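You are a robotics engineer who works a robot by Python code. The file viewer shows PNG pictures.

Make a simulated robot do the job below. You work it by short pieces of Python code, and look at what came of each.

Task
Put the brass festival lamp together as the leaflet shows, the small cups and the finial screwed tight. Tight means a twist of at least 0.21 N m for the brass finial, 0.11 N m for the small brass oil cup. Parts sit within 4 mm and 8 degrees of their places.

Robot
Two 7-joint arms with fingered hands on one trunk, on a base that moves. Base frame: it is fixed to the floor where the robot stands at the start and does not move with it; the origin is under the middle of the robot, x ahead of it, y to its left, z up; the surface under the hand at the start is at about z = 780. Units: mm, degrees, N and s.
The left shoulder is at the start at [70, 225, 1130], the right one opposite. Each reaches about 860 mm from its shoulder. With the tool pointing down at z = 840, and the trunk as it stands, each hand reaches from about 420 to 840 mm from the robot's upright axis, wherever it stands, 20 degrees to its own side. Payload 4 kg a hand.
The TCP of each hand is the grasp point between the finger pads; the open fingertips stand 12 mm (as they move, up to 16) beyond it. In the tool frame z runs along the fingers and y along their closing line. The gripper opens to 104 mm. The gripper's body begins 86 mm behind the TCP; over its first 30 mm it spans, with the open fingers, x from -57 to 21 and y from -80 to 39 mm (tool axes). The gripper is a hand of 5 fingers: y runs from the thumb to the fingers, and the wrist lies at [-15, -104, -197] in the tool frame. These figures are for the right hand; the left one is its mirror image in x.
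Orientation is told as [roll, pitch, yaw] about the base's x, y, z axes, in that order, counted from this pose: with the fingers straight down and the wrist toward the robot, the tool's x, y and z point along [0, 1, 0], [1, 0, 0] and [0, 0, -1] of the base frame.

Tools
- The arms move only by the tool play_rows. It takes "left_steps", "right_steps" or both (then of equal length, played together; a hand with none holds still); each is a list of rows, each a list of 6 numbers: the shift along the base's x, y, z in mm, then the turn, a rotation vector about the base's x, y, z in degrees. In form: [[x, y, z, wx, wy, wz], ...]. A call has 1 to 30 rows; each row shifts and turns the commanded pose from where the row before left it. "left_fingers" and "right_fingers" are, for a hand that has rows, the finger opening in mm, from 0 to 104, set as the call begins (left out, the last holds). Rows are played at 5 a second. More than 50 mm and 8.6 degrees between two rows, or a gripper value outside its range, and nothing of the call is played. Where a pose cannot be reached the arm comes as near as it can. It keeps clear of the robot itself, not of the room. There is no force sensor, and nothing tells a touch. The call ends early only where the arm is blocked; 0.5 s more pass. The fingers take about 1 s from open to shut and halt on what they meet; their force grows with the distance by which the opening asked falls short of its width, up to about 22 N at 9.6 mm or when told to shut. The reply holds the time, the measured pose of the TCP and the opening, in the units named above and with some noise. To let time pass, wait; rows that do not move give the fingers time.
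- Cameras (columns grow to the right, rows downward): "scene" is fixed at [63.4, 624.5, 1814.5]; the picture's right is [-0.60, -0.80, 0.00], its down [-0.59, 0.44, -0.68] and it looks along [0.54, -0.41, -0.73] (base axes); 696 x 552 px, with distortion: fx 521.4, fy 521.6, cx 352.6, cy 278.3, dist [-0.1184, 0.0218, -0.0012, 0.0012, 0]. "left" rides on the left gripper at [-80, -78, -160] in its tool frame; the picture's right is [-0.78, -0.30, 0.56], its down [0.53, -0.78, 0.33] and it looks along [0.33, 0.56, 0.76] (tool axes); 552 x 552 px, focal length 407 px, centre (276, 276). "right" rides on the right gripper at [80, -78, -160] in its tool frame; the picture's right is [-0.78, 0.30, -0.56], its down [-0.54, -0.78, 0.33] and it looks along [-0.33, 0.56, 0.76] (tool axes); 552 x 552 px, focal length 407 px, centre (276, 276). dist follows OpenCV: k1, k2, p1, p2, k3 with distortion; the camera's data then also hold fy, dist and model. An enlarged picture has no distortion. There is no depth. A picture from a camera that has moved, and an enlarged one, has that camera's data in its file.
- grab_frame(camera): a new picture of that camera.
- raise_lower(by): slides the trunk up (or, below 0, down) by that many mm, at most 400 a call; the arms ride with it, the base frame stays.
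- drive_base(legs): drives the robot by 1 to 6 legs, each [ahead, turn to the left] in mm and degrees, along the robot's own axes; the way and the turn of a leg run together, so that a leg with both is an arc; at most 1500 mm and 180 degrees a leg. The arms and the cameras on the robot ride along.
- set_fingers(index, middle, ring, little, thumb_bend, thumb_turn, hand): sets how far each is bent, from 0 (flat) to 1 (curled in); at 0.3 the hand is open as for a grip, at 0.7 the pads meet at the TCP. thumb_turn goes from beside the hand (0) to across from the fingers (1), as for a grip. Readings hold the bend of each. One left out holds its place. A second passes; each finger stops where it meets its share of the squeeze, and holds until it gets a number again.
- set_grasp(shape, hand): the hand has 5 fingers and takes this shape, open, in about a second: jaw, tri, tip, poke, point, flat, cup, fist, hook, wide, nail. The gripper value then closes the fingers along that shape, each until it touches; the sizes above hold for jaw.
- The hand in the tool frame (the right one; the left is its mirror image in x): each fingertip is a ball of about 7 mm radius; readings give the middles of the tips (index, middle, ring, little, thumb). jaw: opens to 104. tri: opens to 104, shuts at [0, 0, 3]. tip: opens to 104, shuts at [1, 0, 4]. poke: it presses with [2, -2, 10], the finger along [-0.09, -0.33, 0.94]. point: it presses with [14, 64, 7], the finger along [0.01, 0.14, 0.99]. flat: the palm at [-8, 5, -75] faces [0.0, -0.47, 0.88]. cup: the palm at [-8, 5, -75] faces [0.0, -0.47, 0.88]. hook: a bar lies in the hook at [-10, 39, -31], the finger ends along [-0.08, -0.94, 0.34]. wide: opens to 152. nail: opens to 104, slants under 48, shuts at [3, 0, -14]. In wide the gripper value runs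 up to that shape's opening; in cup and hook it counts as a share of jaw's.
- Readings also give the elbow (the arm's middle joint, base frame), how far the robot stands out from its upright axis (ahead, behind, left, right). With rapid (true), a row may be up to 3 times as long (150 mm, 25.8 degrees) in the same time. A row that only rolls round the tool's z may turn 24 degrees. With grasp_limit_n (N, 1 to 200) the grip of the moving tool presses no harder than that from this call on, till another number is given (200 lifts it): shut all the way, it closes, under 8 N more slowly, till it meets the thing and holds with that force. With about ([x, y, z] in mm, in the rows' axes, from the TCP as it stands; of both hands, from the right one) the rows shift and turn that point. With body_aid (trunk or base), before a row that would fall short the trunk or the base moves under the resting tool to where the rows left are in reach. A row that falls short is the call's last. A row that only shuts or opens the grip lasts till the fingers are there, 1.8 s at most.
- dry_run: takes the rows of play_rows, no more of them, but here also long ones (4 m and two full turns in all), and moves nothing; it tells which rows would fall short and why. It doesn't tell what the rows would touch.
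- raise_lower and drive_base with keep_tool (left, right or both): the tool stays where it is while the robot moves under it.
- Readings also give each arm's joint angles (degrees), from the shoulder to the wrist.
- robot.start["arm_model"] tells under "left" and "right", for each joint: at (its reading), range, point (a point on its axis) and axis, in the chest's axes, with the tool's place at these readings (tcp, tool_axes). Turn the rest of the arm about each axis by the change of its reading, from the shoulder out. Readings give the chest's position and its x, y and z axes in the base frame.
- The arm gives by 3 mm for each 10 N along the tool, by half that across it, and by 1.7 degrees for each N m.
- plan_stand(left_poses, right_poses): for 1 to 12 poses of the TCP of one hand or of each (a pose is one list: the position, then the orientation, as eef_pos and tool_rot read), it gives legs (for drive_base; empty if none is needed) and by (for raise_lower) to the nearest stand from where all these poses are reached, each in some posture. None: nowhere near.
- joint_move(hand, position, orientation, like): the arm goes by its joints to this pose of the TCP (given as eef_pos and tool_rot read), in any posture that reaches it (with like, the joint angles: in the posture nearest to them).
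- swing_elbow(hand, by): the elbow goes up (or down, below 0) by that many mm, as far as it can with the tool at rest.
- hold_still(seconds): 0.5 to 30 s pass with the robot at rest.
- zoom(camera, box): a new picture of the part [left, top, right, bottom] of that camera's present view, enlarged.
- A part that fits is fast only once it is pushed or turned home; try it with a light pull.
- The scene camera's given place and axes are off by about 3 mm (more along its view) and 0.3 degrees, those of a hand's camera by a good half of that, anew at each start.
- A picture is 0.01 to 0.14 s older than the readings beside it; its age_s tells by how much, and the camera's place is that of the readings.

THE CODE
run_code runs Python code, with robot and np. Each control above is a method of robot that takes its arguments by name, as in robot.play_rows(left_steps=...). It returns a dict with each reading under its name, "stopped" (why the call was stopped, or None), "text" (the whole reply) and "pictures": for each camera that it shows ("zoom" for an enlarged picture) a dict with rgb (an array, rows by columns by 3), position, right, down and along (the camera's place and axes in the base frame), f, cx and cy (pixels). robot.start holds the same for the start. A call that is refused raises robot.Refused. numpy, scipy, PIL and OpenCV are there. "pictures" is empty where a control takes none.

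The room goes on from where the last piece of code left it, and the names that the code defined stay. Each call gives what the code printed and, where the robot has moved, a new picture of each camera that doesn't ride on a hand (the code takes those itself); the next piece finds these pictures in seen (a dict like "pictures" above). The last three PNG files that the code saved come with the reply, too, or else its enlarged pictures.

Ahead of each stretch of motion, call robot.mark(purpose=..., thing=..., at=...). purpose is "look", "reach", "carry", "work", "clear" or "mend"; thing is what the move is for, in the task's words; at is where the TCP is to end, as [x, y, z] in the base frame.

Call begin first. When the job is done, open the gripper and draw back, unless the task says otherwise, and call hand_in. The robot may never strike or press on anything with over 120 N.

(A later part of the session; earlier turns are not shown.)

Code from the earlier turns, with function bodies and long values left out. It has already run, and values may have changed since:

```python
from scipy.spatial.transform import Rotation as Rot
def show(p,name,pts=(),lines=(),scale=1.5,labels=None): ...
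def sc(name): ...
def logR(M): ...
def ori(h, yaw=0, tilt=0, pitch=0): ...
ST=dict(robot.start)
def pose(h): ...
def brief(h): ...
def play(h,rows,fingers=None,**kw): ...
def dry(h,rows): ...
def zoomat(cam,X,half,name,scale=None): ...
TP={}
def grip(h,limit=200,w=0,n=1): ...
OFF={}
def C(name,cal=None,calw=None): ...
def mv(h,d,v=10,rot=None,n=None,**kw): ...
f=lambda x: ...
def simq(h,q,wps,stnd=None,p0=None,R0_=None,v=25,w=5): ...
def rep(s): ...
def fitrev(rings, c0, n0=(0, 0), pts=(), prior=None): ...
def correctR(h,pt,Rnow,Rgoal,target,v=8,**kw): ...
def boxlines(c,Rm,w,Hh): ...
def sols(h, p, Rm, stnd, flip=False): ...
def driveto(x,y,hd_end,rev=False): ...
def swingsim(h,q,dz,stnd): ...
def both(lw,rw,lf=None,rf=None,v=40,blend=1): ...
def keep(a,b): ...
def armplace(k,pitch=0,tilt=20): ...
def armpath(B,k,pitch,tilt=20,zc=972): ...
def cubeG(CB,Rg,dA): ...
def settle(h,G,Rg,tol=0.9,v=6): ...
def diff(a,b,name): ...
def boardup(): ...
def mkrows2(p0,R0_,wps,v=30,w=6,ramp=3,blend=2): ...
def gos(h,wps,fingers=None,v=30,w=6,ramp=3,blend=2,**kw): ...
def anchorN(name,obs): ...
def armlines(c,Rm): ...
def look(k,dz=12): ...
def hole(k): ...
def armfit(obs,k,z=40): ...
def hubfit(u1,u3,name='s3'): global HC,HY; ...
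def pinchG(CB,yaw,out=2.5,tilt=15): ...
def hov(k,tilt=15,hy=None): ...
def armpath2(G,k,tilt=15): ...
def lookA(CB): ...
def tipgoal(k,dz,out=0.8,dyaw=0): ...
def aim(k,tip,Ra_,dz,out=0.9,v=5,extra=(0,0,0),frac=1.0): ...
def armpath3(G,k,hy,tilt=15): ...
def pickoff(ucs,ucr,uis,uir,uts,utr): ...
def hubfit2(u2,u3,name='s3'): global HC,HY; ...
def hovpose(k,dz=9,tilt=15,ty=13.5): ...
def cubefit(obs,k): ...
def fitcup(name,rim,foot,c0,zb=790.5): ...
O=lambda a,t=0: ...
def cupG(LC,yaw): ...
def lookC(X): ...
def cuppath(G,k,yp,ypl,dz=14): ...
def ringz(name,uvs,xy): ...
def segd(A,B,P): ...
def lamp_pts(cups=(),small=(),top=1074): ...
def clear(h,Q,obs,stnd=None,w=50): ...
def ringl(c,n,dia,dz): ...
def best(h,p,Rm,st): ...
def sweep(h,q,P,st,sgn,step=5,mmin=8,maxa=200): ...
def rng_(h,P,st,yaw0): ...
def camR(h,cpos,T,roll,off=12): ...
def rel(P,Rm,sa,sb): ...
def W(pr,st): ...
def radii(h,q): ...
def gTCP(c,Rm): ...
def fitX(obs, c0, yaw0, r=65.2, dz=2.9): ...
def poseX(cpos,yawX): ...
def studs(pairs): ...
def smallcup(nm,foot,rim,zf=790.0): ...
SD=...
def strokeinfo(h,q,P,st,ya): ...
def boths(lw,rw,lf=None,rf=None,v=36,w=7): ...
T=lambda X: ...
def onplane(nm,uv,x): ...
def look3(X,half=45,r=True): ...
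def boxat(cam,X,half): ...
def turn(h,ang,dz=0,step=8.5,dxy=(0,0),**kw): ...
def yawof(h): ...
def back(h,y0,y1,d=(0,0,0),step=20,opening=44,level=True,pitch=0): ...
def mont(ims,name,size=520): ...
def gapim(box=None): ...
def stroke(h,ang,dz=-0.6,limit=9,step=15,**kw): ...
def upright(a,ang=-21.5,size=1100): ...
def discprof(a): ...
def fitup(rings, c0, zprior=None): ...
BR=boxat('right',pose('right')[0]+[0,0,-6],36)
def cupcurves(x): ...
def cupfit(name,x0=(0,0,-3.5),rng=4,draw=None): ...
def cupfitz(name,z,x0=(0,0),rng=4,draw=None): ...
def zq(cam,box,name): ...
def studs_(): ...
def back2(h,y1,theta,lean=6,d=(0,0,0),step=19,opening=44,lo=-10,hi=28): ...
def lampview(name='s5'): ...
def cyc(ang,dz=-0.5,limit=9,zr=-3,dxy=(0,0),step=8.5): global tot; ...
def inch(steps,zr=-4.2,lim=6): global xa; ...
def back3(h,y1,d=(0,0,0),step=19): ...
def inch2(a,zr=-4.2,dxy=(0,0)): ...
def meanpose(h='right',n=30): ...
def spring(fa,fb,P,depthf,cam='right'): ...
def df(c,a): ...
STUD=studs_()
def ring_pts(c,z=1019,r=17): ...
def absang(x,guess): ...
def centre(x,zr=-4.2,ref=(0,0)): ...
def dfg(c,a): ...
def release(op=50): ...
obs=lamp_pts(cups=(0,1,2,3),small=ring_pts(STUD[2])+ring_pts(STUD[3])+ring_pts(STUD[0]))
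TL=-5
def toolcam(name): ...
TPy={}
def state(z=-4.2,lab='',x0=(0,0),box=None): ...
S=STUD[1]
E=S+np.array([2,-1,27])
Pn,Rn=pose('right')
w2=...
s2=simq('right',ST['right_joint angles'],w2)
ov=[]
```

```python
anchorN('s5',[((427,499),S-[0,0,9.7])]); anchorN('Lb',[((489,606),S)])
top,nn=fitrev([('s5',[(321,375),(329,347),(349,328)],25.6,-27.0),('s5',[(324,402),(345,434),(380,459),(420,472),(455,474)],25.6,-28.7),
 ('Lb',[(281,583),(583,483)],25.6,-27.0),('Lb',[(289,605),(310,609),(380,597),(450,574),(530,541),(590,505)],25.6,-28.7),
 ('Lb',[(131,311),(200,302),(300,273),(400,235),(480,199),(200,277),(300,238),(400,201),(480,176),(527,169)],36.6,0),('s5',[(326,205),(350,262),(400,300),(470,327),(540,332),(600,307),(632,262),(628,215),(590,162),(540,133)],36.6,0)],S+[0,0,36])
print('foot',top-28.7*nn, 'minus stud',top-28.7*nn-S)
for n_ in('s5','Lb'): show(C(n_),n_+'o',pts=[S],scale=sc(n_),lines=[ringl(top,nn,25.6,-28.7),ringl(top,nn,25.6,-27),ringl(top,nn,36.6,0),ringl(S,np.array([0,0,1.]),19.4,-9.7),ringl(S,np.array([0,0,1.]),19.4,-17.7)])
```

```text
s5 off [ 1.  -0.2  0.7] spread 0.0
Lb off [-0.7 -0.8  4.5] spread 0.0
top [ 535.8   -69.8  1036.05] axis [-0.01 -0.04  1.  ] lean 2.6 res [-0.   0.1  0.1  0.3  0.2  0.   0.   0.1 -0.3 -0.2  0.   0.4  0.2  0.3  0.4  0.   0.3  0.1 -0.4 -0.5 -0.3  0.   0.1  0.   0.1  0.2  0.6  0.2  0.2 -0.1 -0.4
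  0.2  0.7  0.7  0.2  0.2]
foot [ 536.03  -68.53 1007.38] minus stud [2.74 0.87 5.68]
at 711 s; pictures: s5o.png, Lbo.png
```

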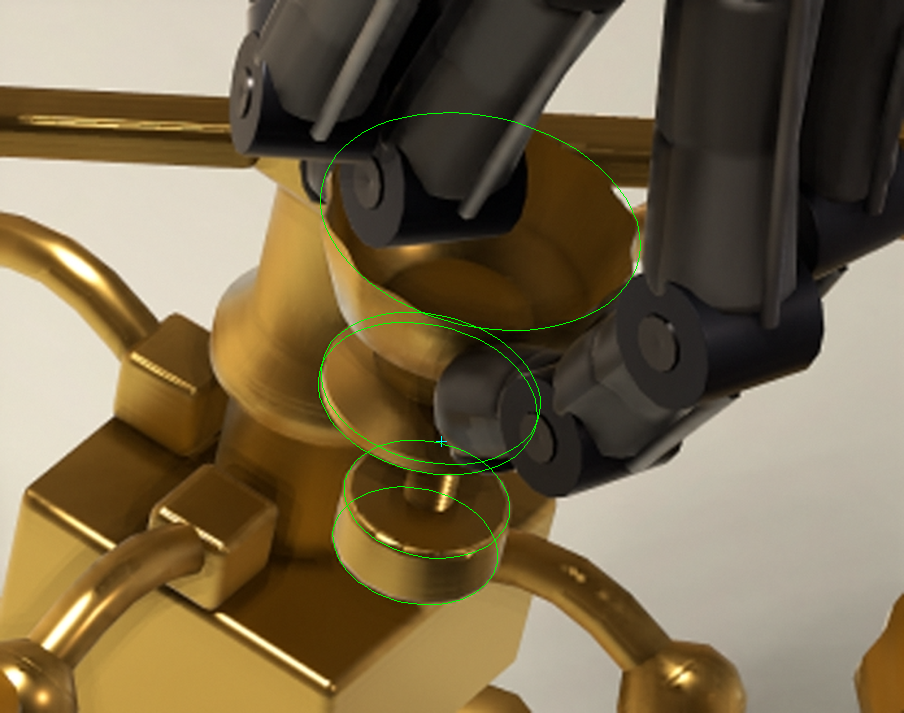

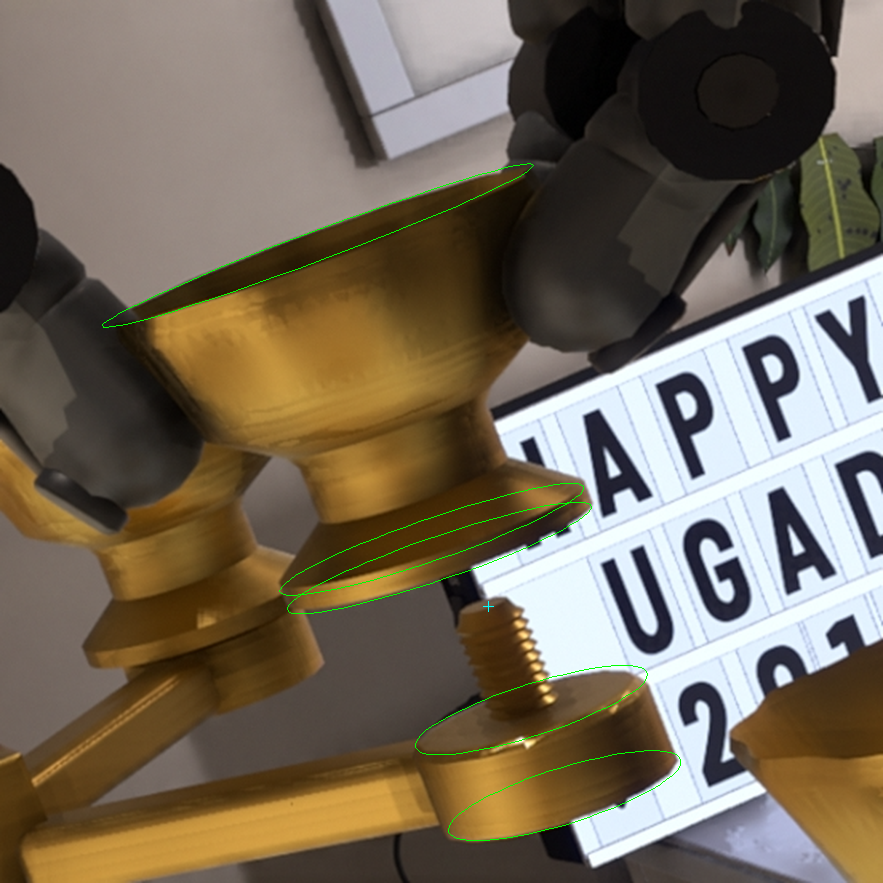

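```python
mv('right',[-2.8,-0.9,-4.2],v=3)
look3(S+[0,0,12],38,r=False)
anchorN('s5',[((427,499),S-[0,0,9.7])]); anchorN('Lb',[((489,606),S)])
for n_ in('s5','Lb'): show(C(n_),n_+'o',pts=[S],scale=sc(n_),lines=[ringl(S,nn,25.6,1.5),ringl(S,nn,25.6,3.2),ringl(S,nn,36.6,30.2),ringl(S,np.array([0,0,1.]),19.4,-9.7)])
```

```text
right t 712.2 [530.7, -71.8, 1025.2] [-5.2, 0.1, 167.2] w 23.0 q [99.3, 6.4, -78.0, 77.8, 134.8, -102.1, -90.4] el [507.7, -371.3, 1142.7]
s5 off [ 1.  -0.2  0.7] spread 0.0
Lb off [-0.7 -0.8  4.6] spread 0.0
at 712 s; pictures: scene, Lb.png, s5o.png, Lbo.png
```

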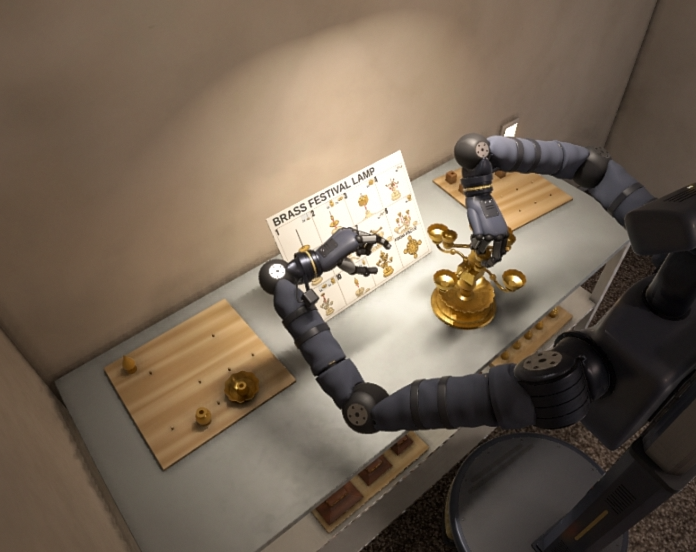

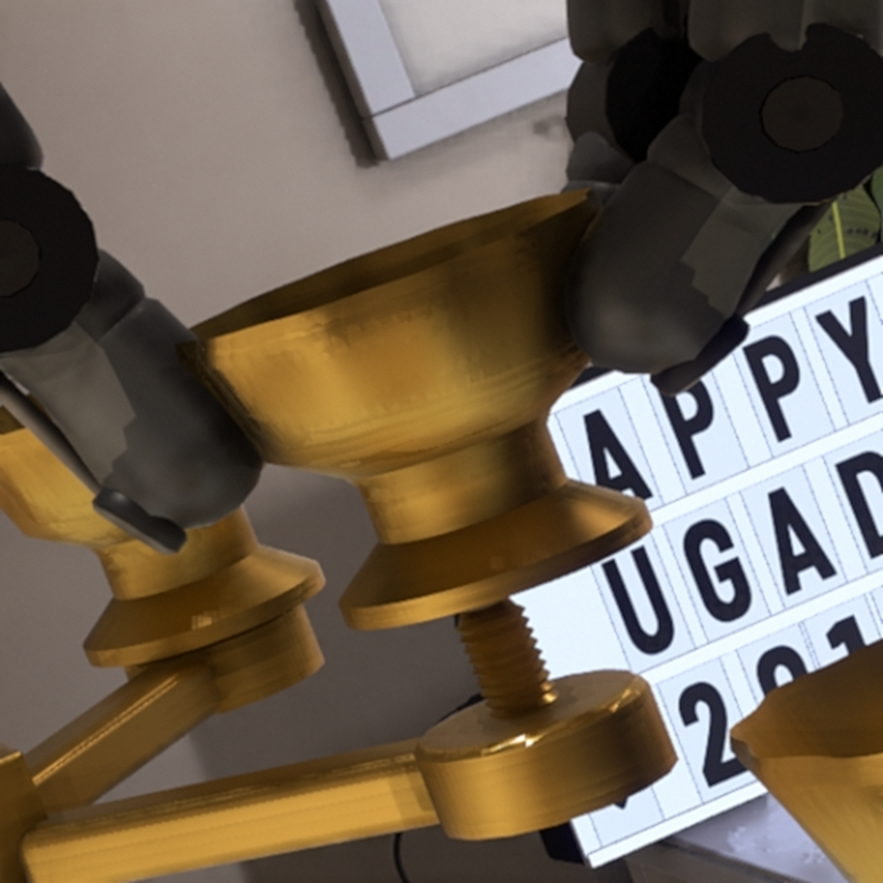

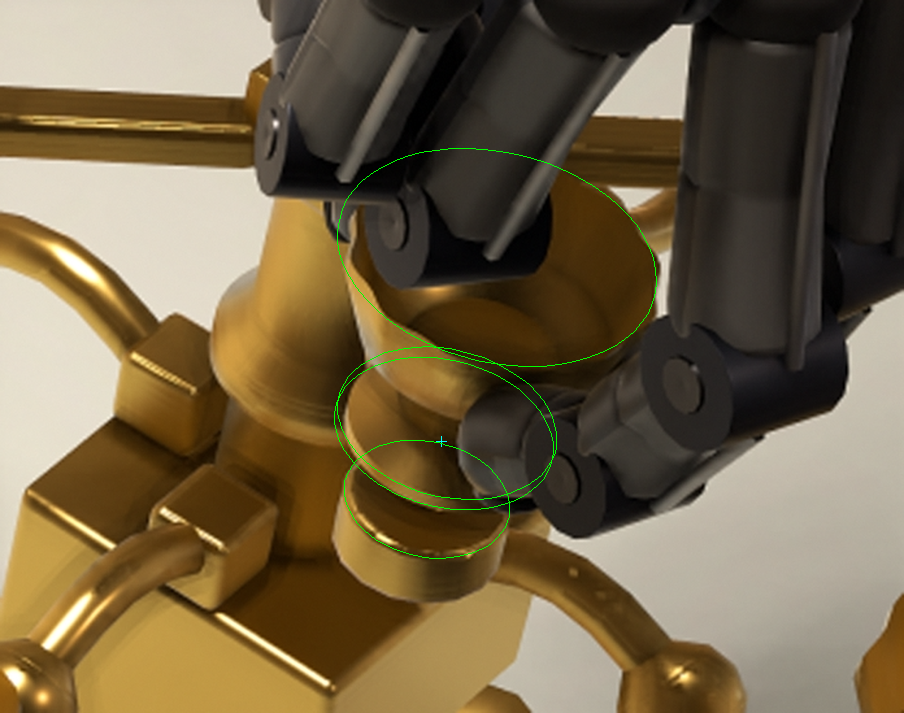

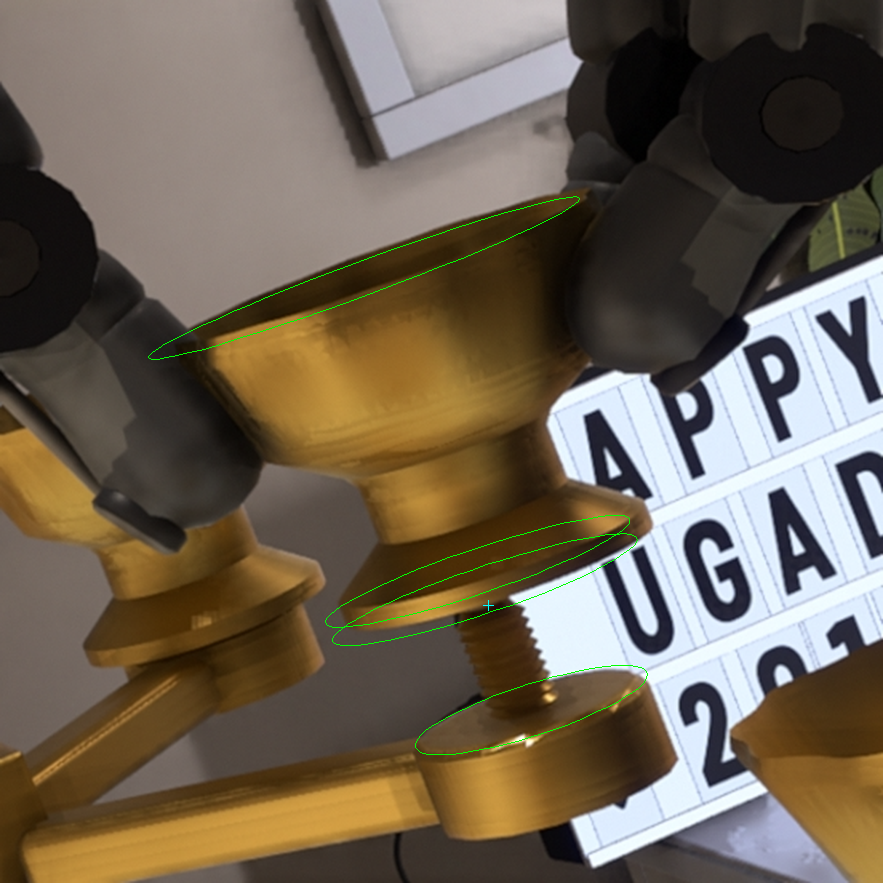

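```python
BG=boxat('left',S+[0,0,-3],22)
play('right',[[0.8,-0.1,-0.3,0,0,0],[0.7,-0.1,-0.7,0,0,0]]); brief('right')
a=gapim()
mv('right',[0,0,-5.5],v=2)
b=gapim(); ov=[]; state(z=-3)
mont([a,b,ov[0]],'m')
```

```text
right t 713.1 [532.9, -72.8, 1024.6] [-5.2, 0.1, 167.2] w 23.0 q [99.2, 6.3, -78.0, 77.4, 134.7, -102.3, -90.7] el [507.7, -371.3, 1142.7]
right t 714.2 [533.6, -72.3, 1018.3] [-5.2, 0.1, 167.3] w 23.0 q [98.6, 6.4, -78.2, 77.8, 134.1, -102.0, -90.8] el [509.5, -372.2, 1136.5]
 cup [-3.05 -0.94 21.38] 2.28 yaw 167.3 w 23.0 tips [[9.9, 16.8], [-9.2, 18.8], [0.3, -21.1]]
at 714 s; pictures: scene, m.png
```

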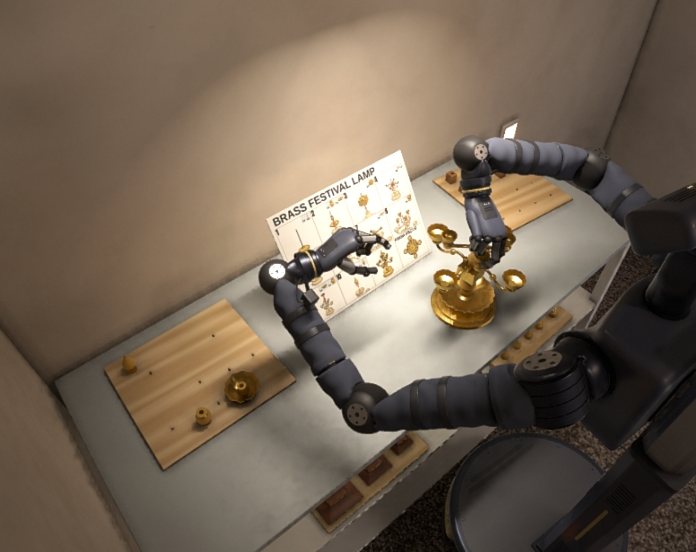

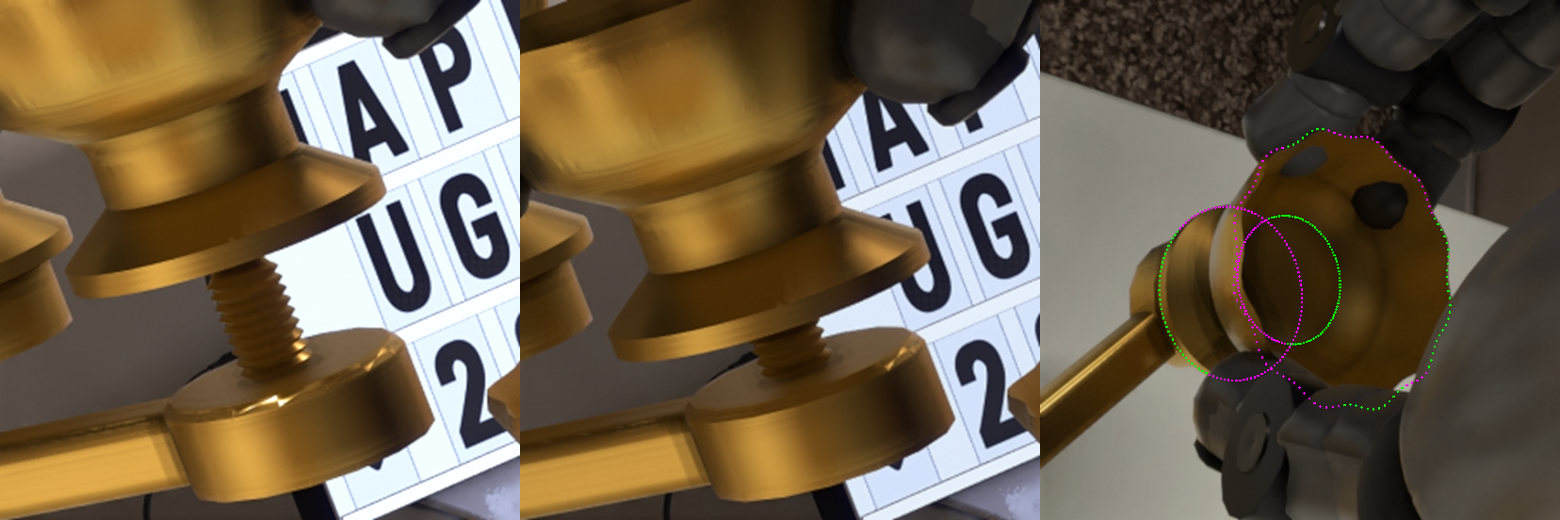

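```python
mv('right',[0,0,-3.8],v=2)
c=gapim(); ov=[]; x_=state(z=-3)
mont([b,c,ov[0]],'m')
```

```text
right t 715.1 [534.5, -71.6, 1014.9] [-5.2, 0.1, 167.3] w 23.1 q [98.9, 6.6, -79.3, 77.9, 134.6, -101.2, -91.5] el [506.8, -372.7, 1141.9]
 cup [-2.9  -0.33 22.88] 2.14 yaw 167.3 w 23.1 tips [[9.9, 16.8], [-9.2, 18.8], [0.3, -21.1]]
at 715 s; pictures: scene, m.png
```

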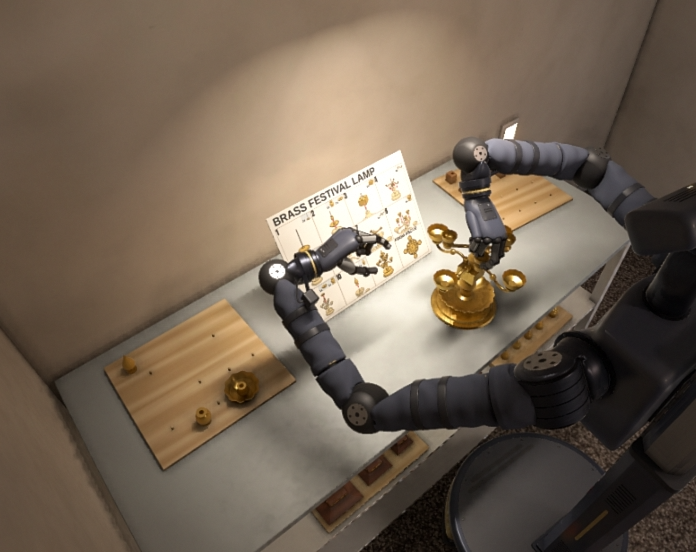

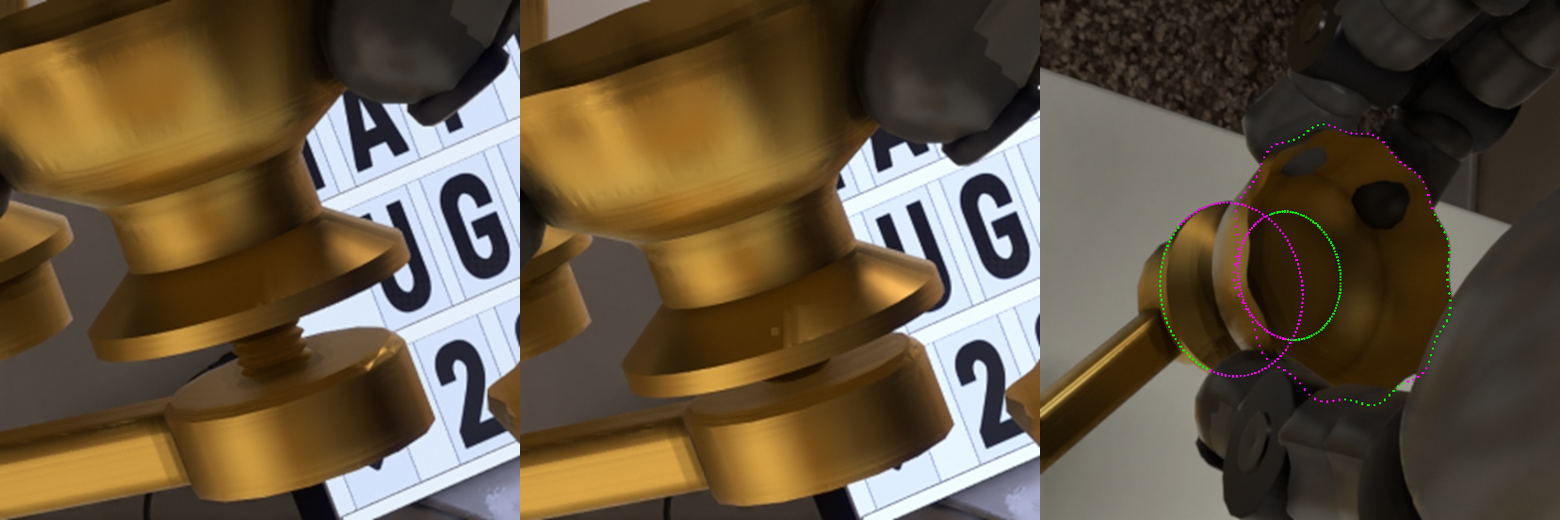

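```python
robot.mark(purpose='work',thing='small brass oil cup',at=[float(x) for x in pose('right')[0]])
tot=0; y0=yawof('right'); ph0=x_[2]-y0
ab=lambda x,y:[float(v) for v in ori('right',yawof('right'))@np.array([x,y,0])]
turn('right',-124,dz=-0.5,about=ab(-1.3,-0.5)); 
ov=[]; x_=state(z=-4.2)
zoomat('left',np.array([565,-100,1065.]),50,'Lb',1.4); zoomat('scene',np.array([565,-100,1050.]),60,'s5',1.2)
mont([c,gapim(),ov[0]],'m')
```

```text
right t 718.6 [534.4, -68.6, 1015.4] [-4.9, 0.0, 43.4] w 24.5 q [133.8, 18.6, -106.6, 119.6, 91.5, -50.1, 57.7] el [413.3, -434.4, 1300.6]
 cup [-2.33 -0.3  22.7 ] 2.27 yaw 43.4 w 24.5 tips [[9.6, 16.9], [-9.2, 18.8], [0.3, -21.1]]
at 719 s; pictures: scene, Lb.png, s5.png, m.png
```

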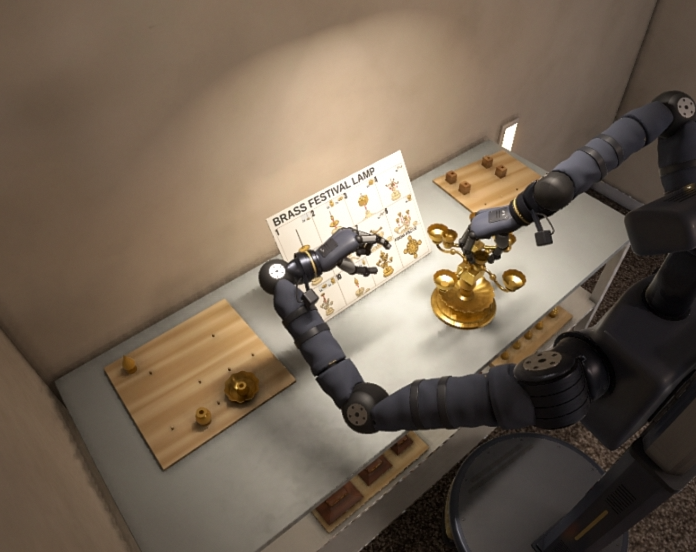

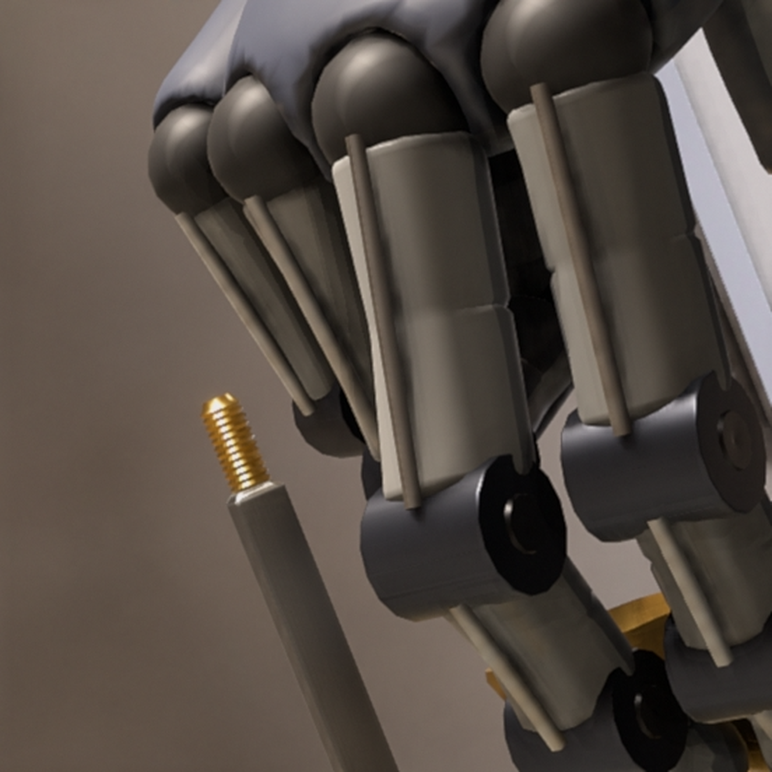

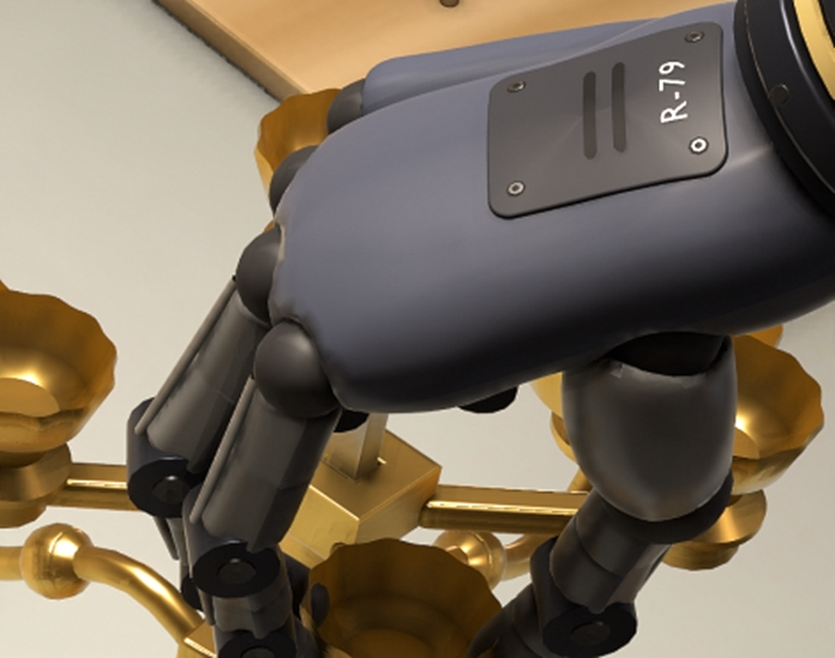

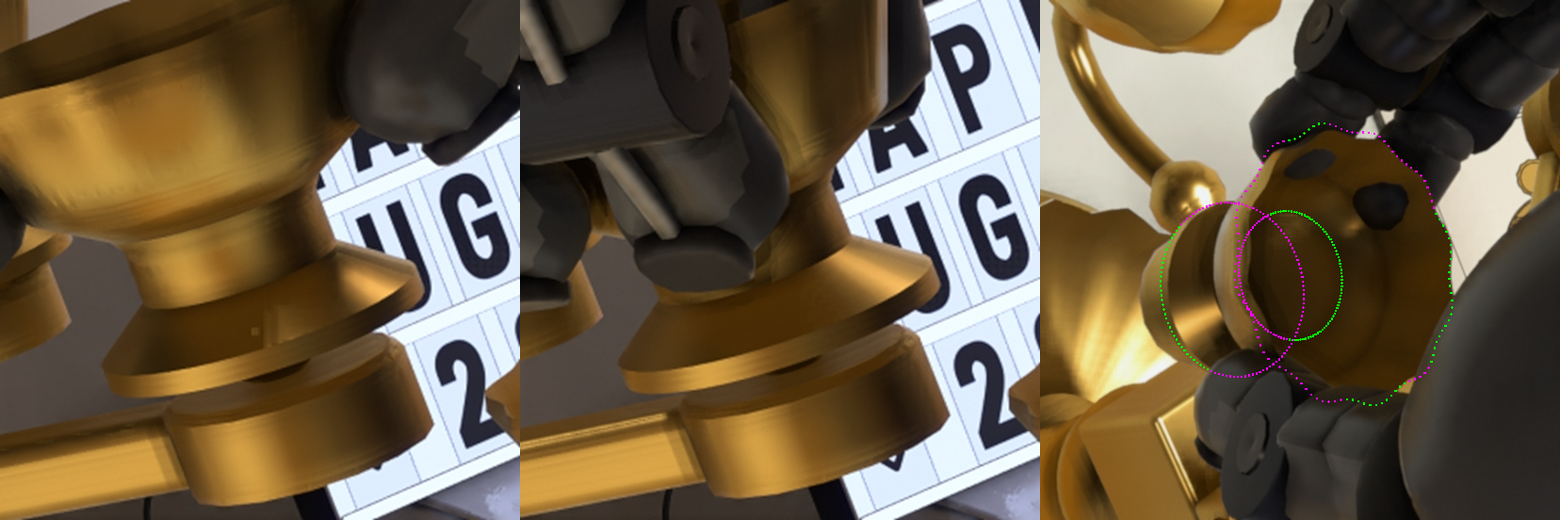

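```python
r=turn('right',-108,dz=-0.3,about=ab(-1.3,-0.5)); tot=y0-yawof('right'); print('tot',tot)
ov=[]; x_=state(z=-4.2); d0=gapim()
zoomat('left',np.array([565,-100,1050.]),55,'Lb',1.4); lampview()
mont([d0]+ov,'m')
```

```text
right t 721.9 [536.2, -70.5, 1015.4] [-5.3, 0.2, -64.7] w 25.1 q [124.0, -8.8, -99.2, 87.9, 110.5, -113.1, 147.9] el [458.5, -279.4, 1263.5]
tot 232.0
 cup [-2.51 -1.09  8.98] 1.79 yaw -64.7 w 25.1 tips [[9.6, 16.9], [-9.2, 18.8], [0.2, -21.4]]
at 722 s; pictures: scene, Lb.png, s5.png, m.png
```

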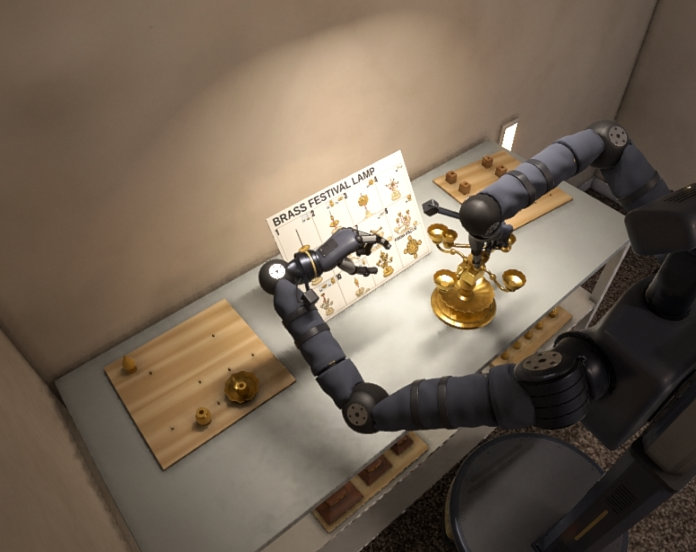

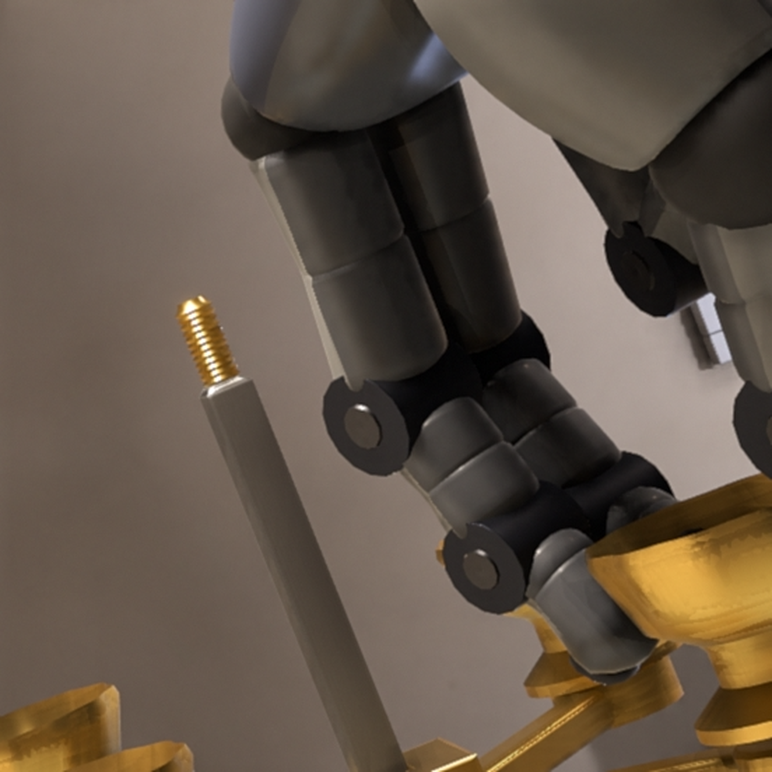

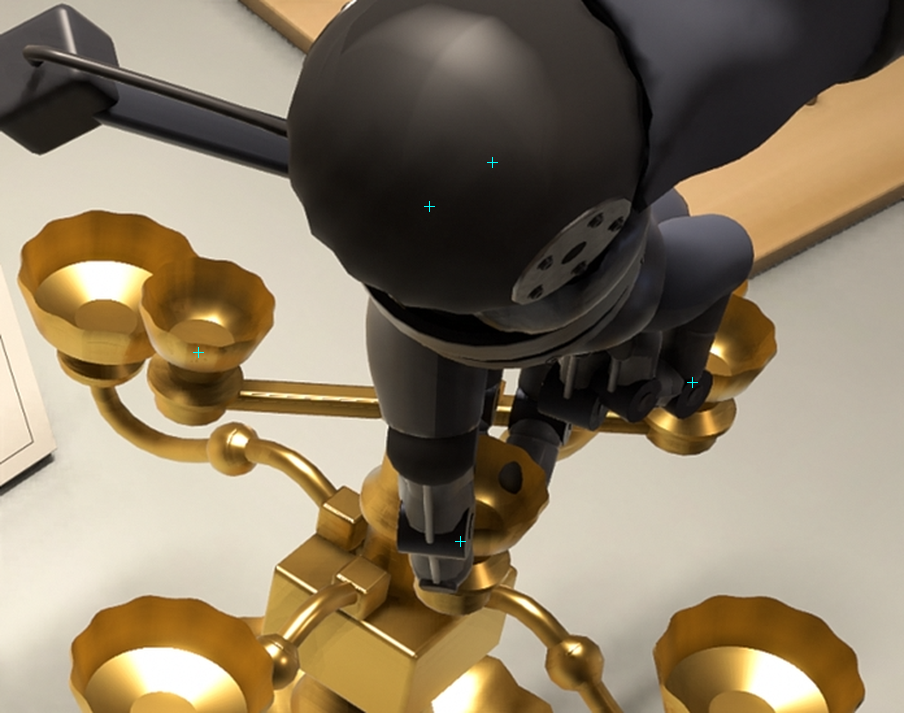

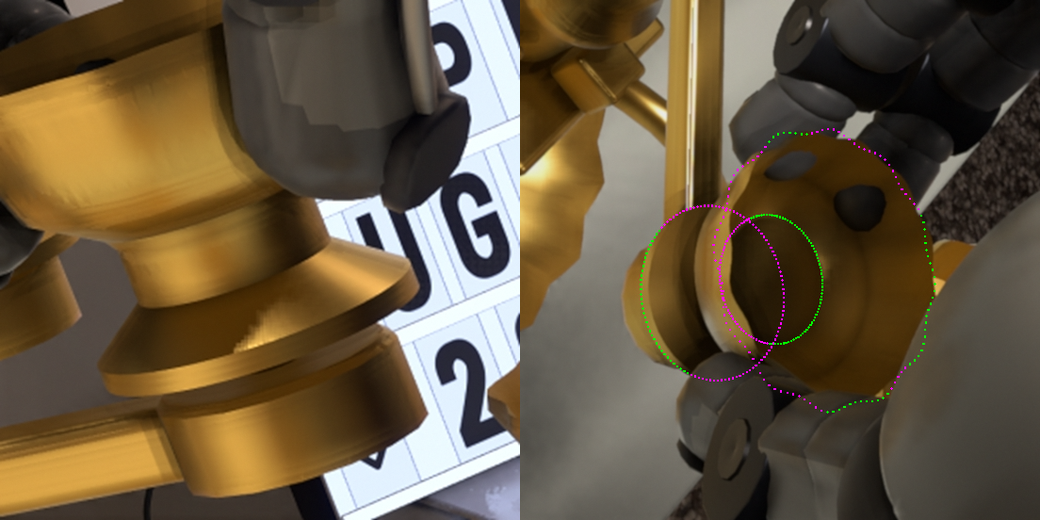

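```python
def back4(h,y1,theta,lean=6,d=(0,0,0),opening=44,step=20):
    y0_=yawof(h); ys=[y0_,y0_+5,y0_+15]; rest=y1-ys[-1]; n=int(np.ceil(rest/step-0.5))+1; wts=np.ones(n); wts[-1]=0.5; wts/=wts.sum(); ys=np.r_[ys,ys[-1]+rest*np.cumsum(wts)]
    u=np.array([np.cos(np.radians(theta)),np.sin(np.radians(theta)),0]); ax=np.cross(u,[0,0,1.])
    b=np.interp(ys,[y0_,y0_+5,y0_+15,theta+32,theta+95],[0,.45,1,1,0]); Rs=[Rot.from_rotvec(ax*lean*bb,degrees=True).as_matrix()@ori(h,y,TL) for y,bb in zip(ys,b)]
    N=len(ys)-1; wd=np.zeros(N); wd[-3:]=1/3
    rows=[[float(x) for x in np.r_[np.array(d)*wd[i],np.degrees(logR(Rs[i+1]@Rs[i].T))]] for i in range(N)]
    dd=robot.dry_run(**{h+'_steps':rows})['text'].split('\n')[0]
    if 'every row' not in dd: print('NOT MOVED',dd); return None
    play(h,[[0]*6],fingers=opening)
    r=play(h,rows,rapid=True); brief(h); return r
ov=[]
r=back4('right',165,-42,d=(-1.5,-0.5,0),opening=45)
if r: x_=state(z=-4.2); print('abs',absang(x_,228),centre(x_)); lampview(); mont(ov+[gapim()],'m')
```

```text
right t 727.0 [532.5, -71.5, 1014.7] [-5.3, 0.0, 165.0] w 43.9 q [94.3, 6.2, -73.1, 78.9, 129.4, -103.1, -86.5] el [511.4, -370.8, 1118.2]
 cup [-2.25 -1.07 11.91] 3.03 yaw 165.0 w 43.9 tips [[9.5, 29.1], [-8.8, 28.7], [0.4, -29.9]]
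abs 231.33 [1.61 1.89 0.21]
at 727 s; pictures: scene, s5.png, m.png
```

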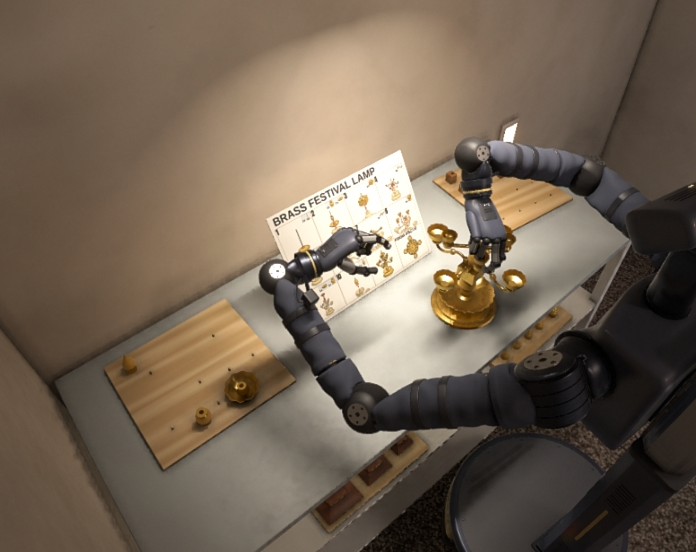

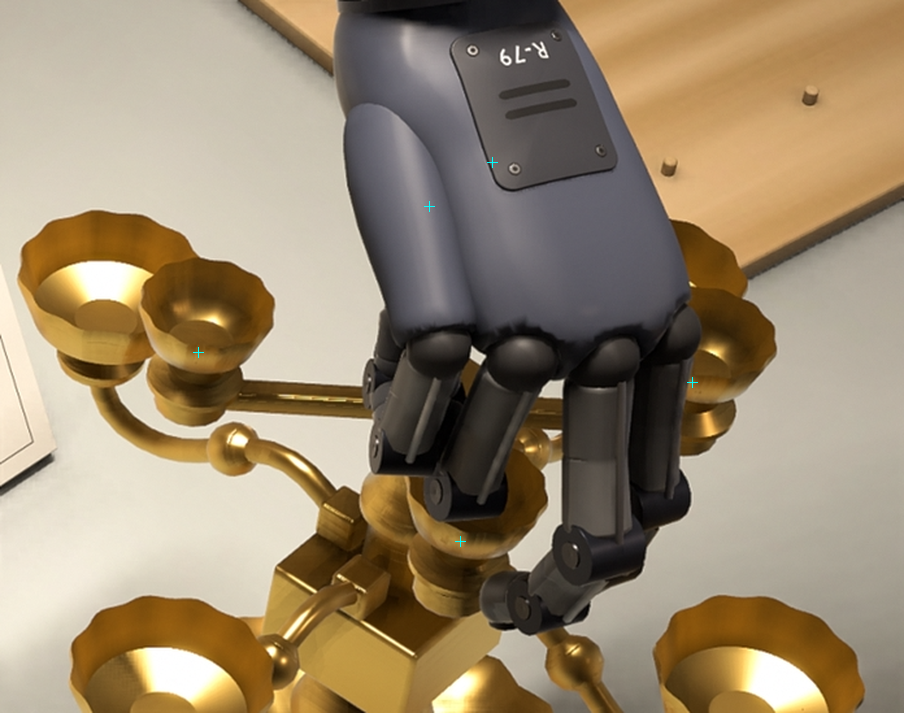

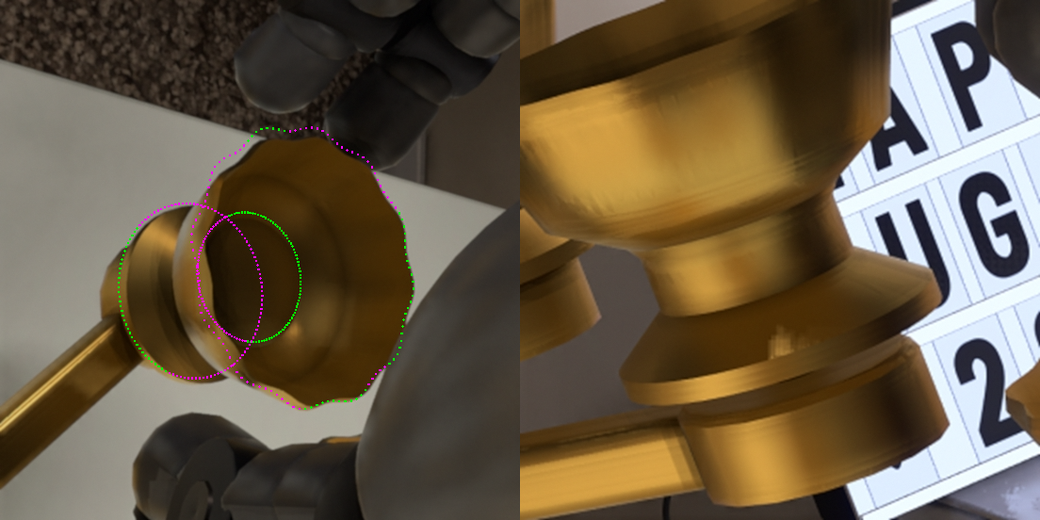

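```python
def maxang(a0,lo=200):
    for a in range(a0,lo,-3):
        n=int(np.ceil(a/8.5))+1; wts=np.ones(n); wts[0]=wts[-1]=0.5; wts/=wts.sum()
        if n<=30 and 'every row' in dry('right',[[0,0,0,0,0,float(-a*f)] for f in wts]): return a
print(maxang(240))
ov=[]; ims=[]; tot=231.3
def cyc2(ang,dz=-0.6,dxy=(0,0),limit=9,abt=(-0.8,-0.4)):
    global tot
    y_=yawof('right'); r=stroke('right',-ang,dz=dz,limit=limit,step=8.5,dxy=dxy,about=ab(*abt))
    if r is None: return
    tot+=y_-yawof('right'); ims.append(gapim()); return state(z=-4.2)
a=min(maxang(240),231)
mv('right',[0.8,0.9,0],v=4) if False else None
x1_=cyc2(a,dxy=(0.3,0.3))
mont(ov+ims,'m')
```

```text
240
right t 734.5 [536.1, -70.5, 1014.8] [-5.2, 0.2, -66.3] w 24.2 q [123.5, -8.9, -99.0, 87.4, 111.0, -113.8, 149.2] el [459.8, -279.9, 1263.1]
 cup [-3.66 -0.36  4.68] 1.71 yaw -66.3 w 24.2 tips [[9.0, 17.0], [-9.0, 18.9], [-0.3, -21.3]]
at 734 s; pictures: scene, m.png
```

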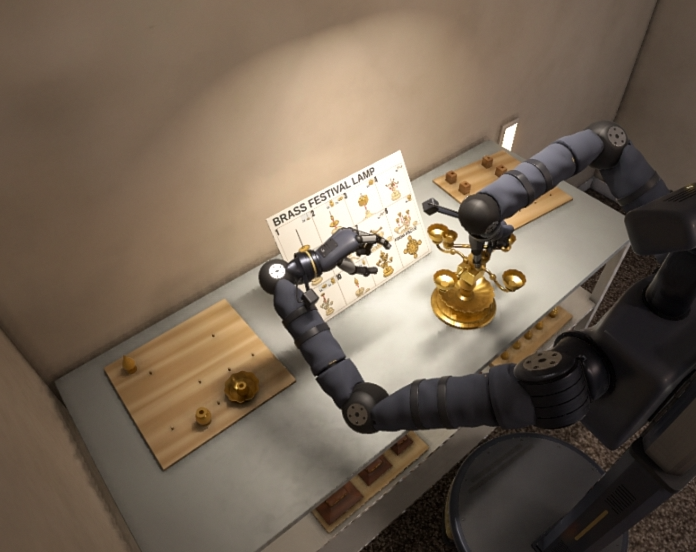

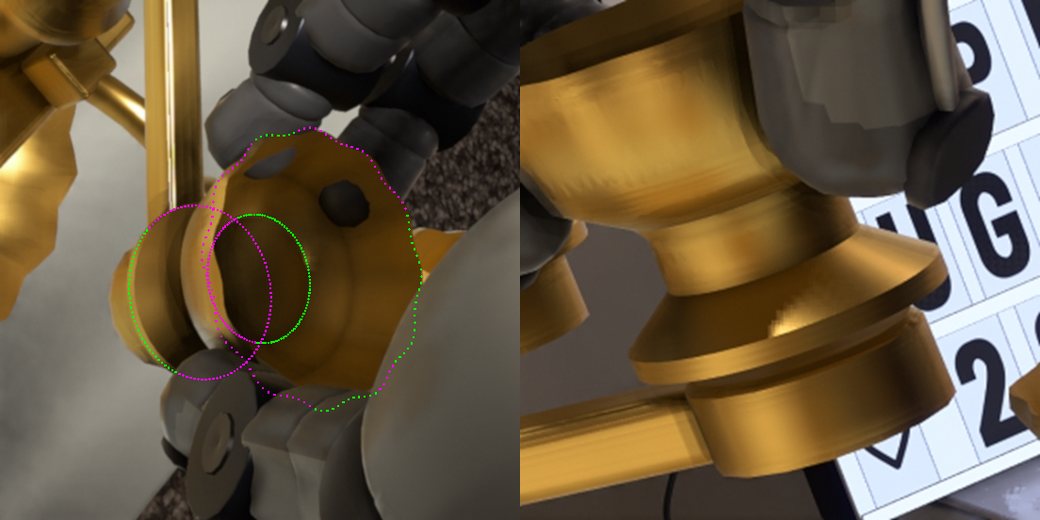

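```python
ov=[]; ims=[]
for i in range(3):
    r=back4('right',165,-42,d=(-1.6,-0.3,0),opening=45)
    if r is None: break
    x_=state(z=-4.2); tot=absang(x_,tot-3); print('ABS',tot,'off',centre(x_))
    if np.hypot(*x_[:2])>3.6 or i==2: break
    if cyc2(231,dxy=(-1.2,-1.3)) is None: break
lampview(); mont(ims+ov[-4:],'m')
```

```text
right t 739.5 [533.5, -71.0, 1015.6] [-5.2, 0.0, 165.4] w 43.7 q [95.1, 6.0, -73.5, 78.3, 130.2, -103.5, -87.0] el [512.4, -369.2, 1117.2]
 cup [-0.3  -0.13  0.76] 3.37 yaw 165.4 w 43.7 tips [[8.0, 28.4], [-8.3, 29.4], [0.0, -30.6]]
ABS 459.78 off [0.2  0.26 0.03]
right t 747.2 [535.6, -71.1, 1014.7] [-5.4, -0.1, -65.8] w 23.4 q [123.7, -9.0, -99.1, 87.5, 111.0, -113.7, 148.8] el [459.8, -280.9, 1263.0]
 cup [-1.47 -0.11 23.56] 2.41 yaw -65.8 w 23.4 tips [[8.1, 19.6], [-8.6, 17.4], [-0.6, -20.8]]
right t 752.0 [533.4, -71.3, 1015.4] [-5.0, -0.2, 165.3] w 44.9 q [94.6, 5.9, -73.3, 78.4, 129.7, -103.5, -86.7] el [512.0, -369.4, 1120.4]
 cup [-0.61 -1.39 18.27] 3.29 yaw 165.3 w 44.9 tips [[7.6, 29.1], [-9.4, 29.6], [-0.1, -31.1]]
ABS 687.39 off [1.5  0.24 0.05]
right t 759.6 [536.0, -71.0, 1015.3] [-4.9, 0.2, -66.2] w 23.7 q [124.0, -9.0, -99.3, 87.3, 111.2, -113.4, 149.0] el [455.8, -278.3, 1263.6]
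 cup [-2.07 -0.68 11.63] 2.19 yaw -66.2 w 23.7 tips [[9.4, 17.5], [-8.9, 19.0], [0.3, -20.6]]
right t 764.5 [533.6, -70.3, 1013.9] [-5.0, -0.1, 165.4] w 44.8 q [94.7, 5.7, -73.5, 78.0, 129.8, -103.5, -87.0] el [512.6, -366.8, 1119.8]
 cup [ 1.28 -1.93  7.36] 3.24 yaw 165.4 w 44.8 tips [[9.6, 30.0], [-7.9, 30.2], [-0.9, -30.8]]
ABS 916.38 off [ 1.55 -1.72 -0.11]
at 764 s; pictures: scene, s5.png, m.png
```

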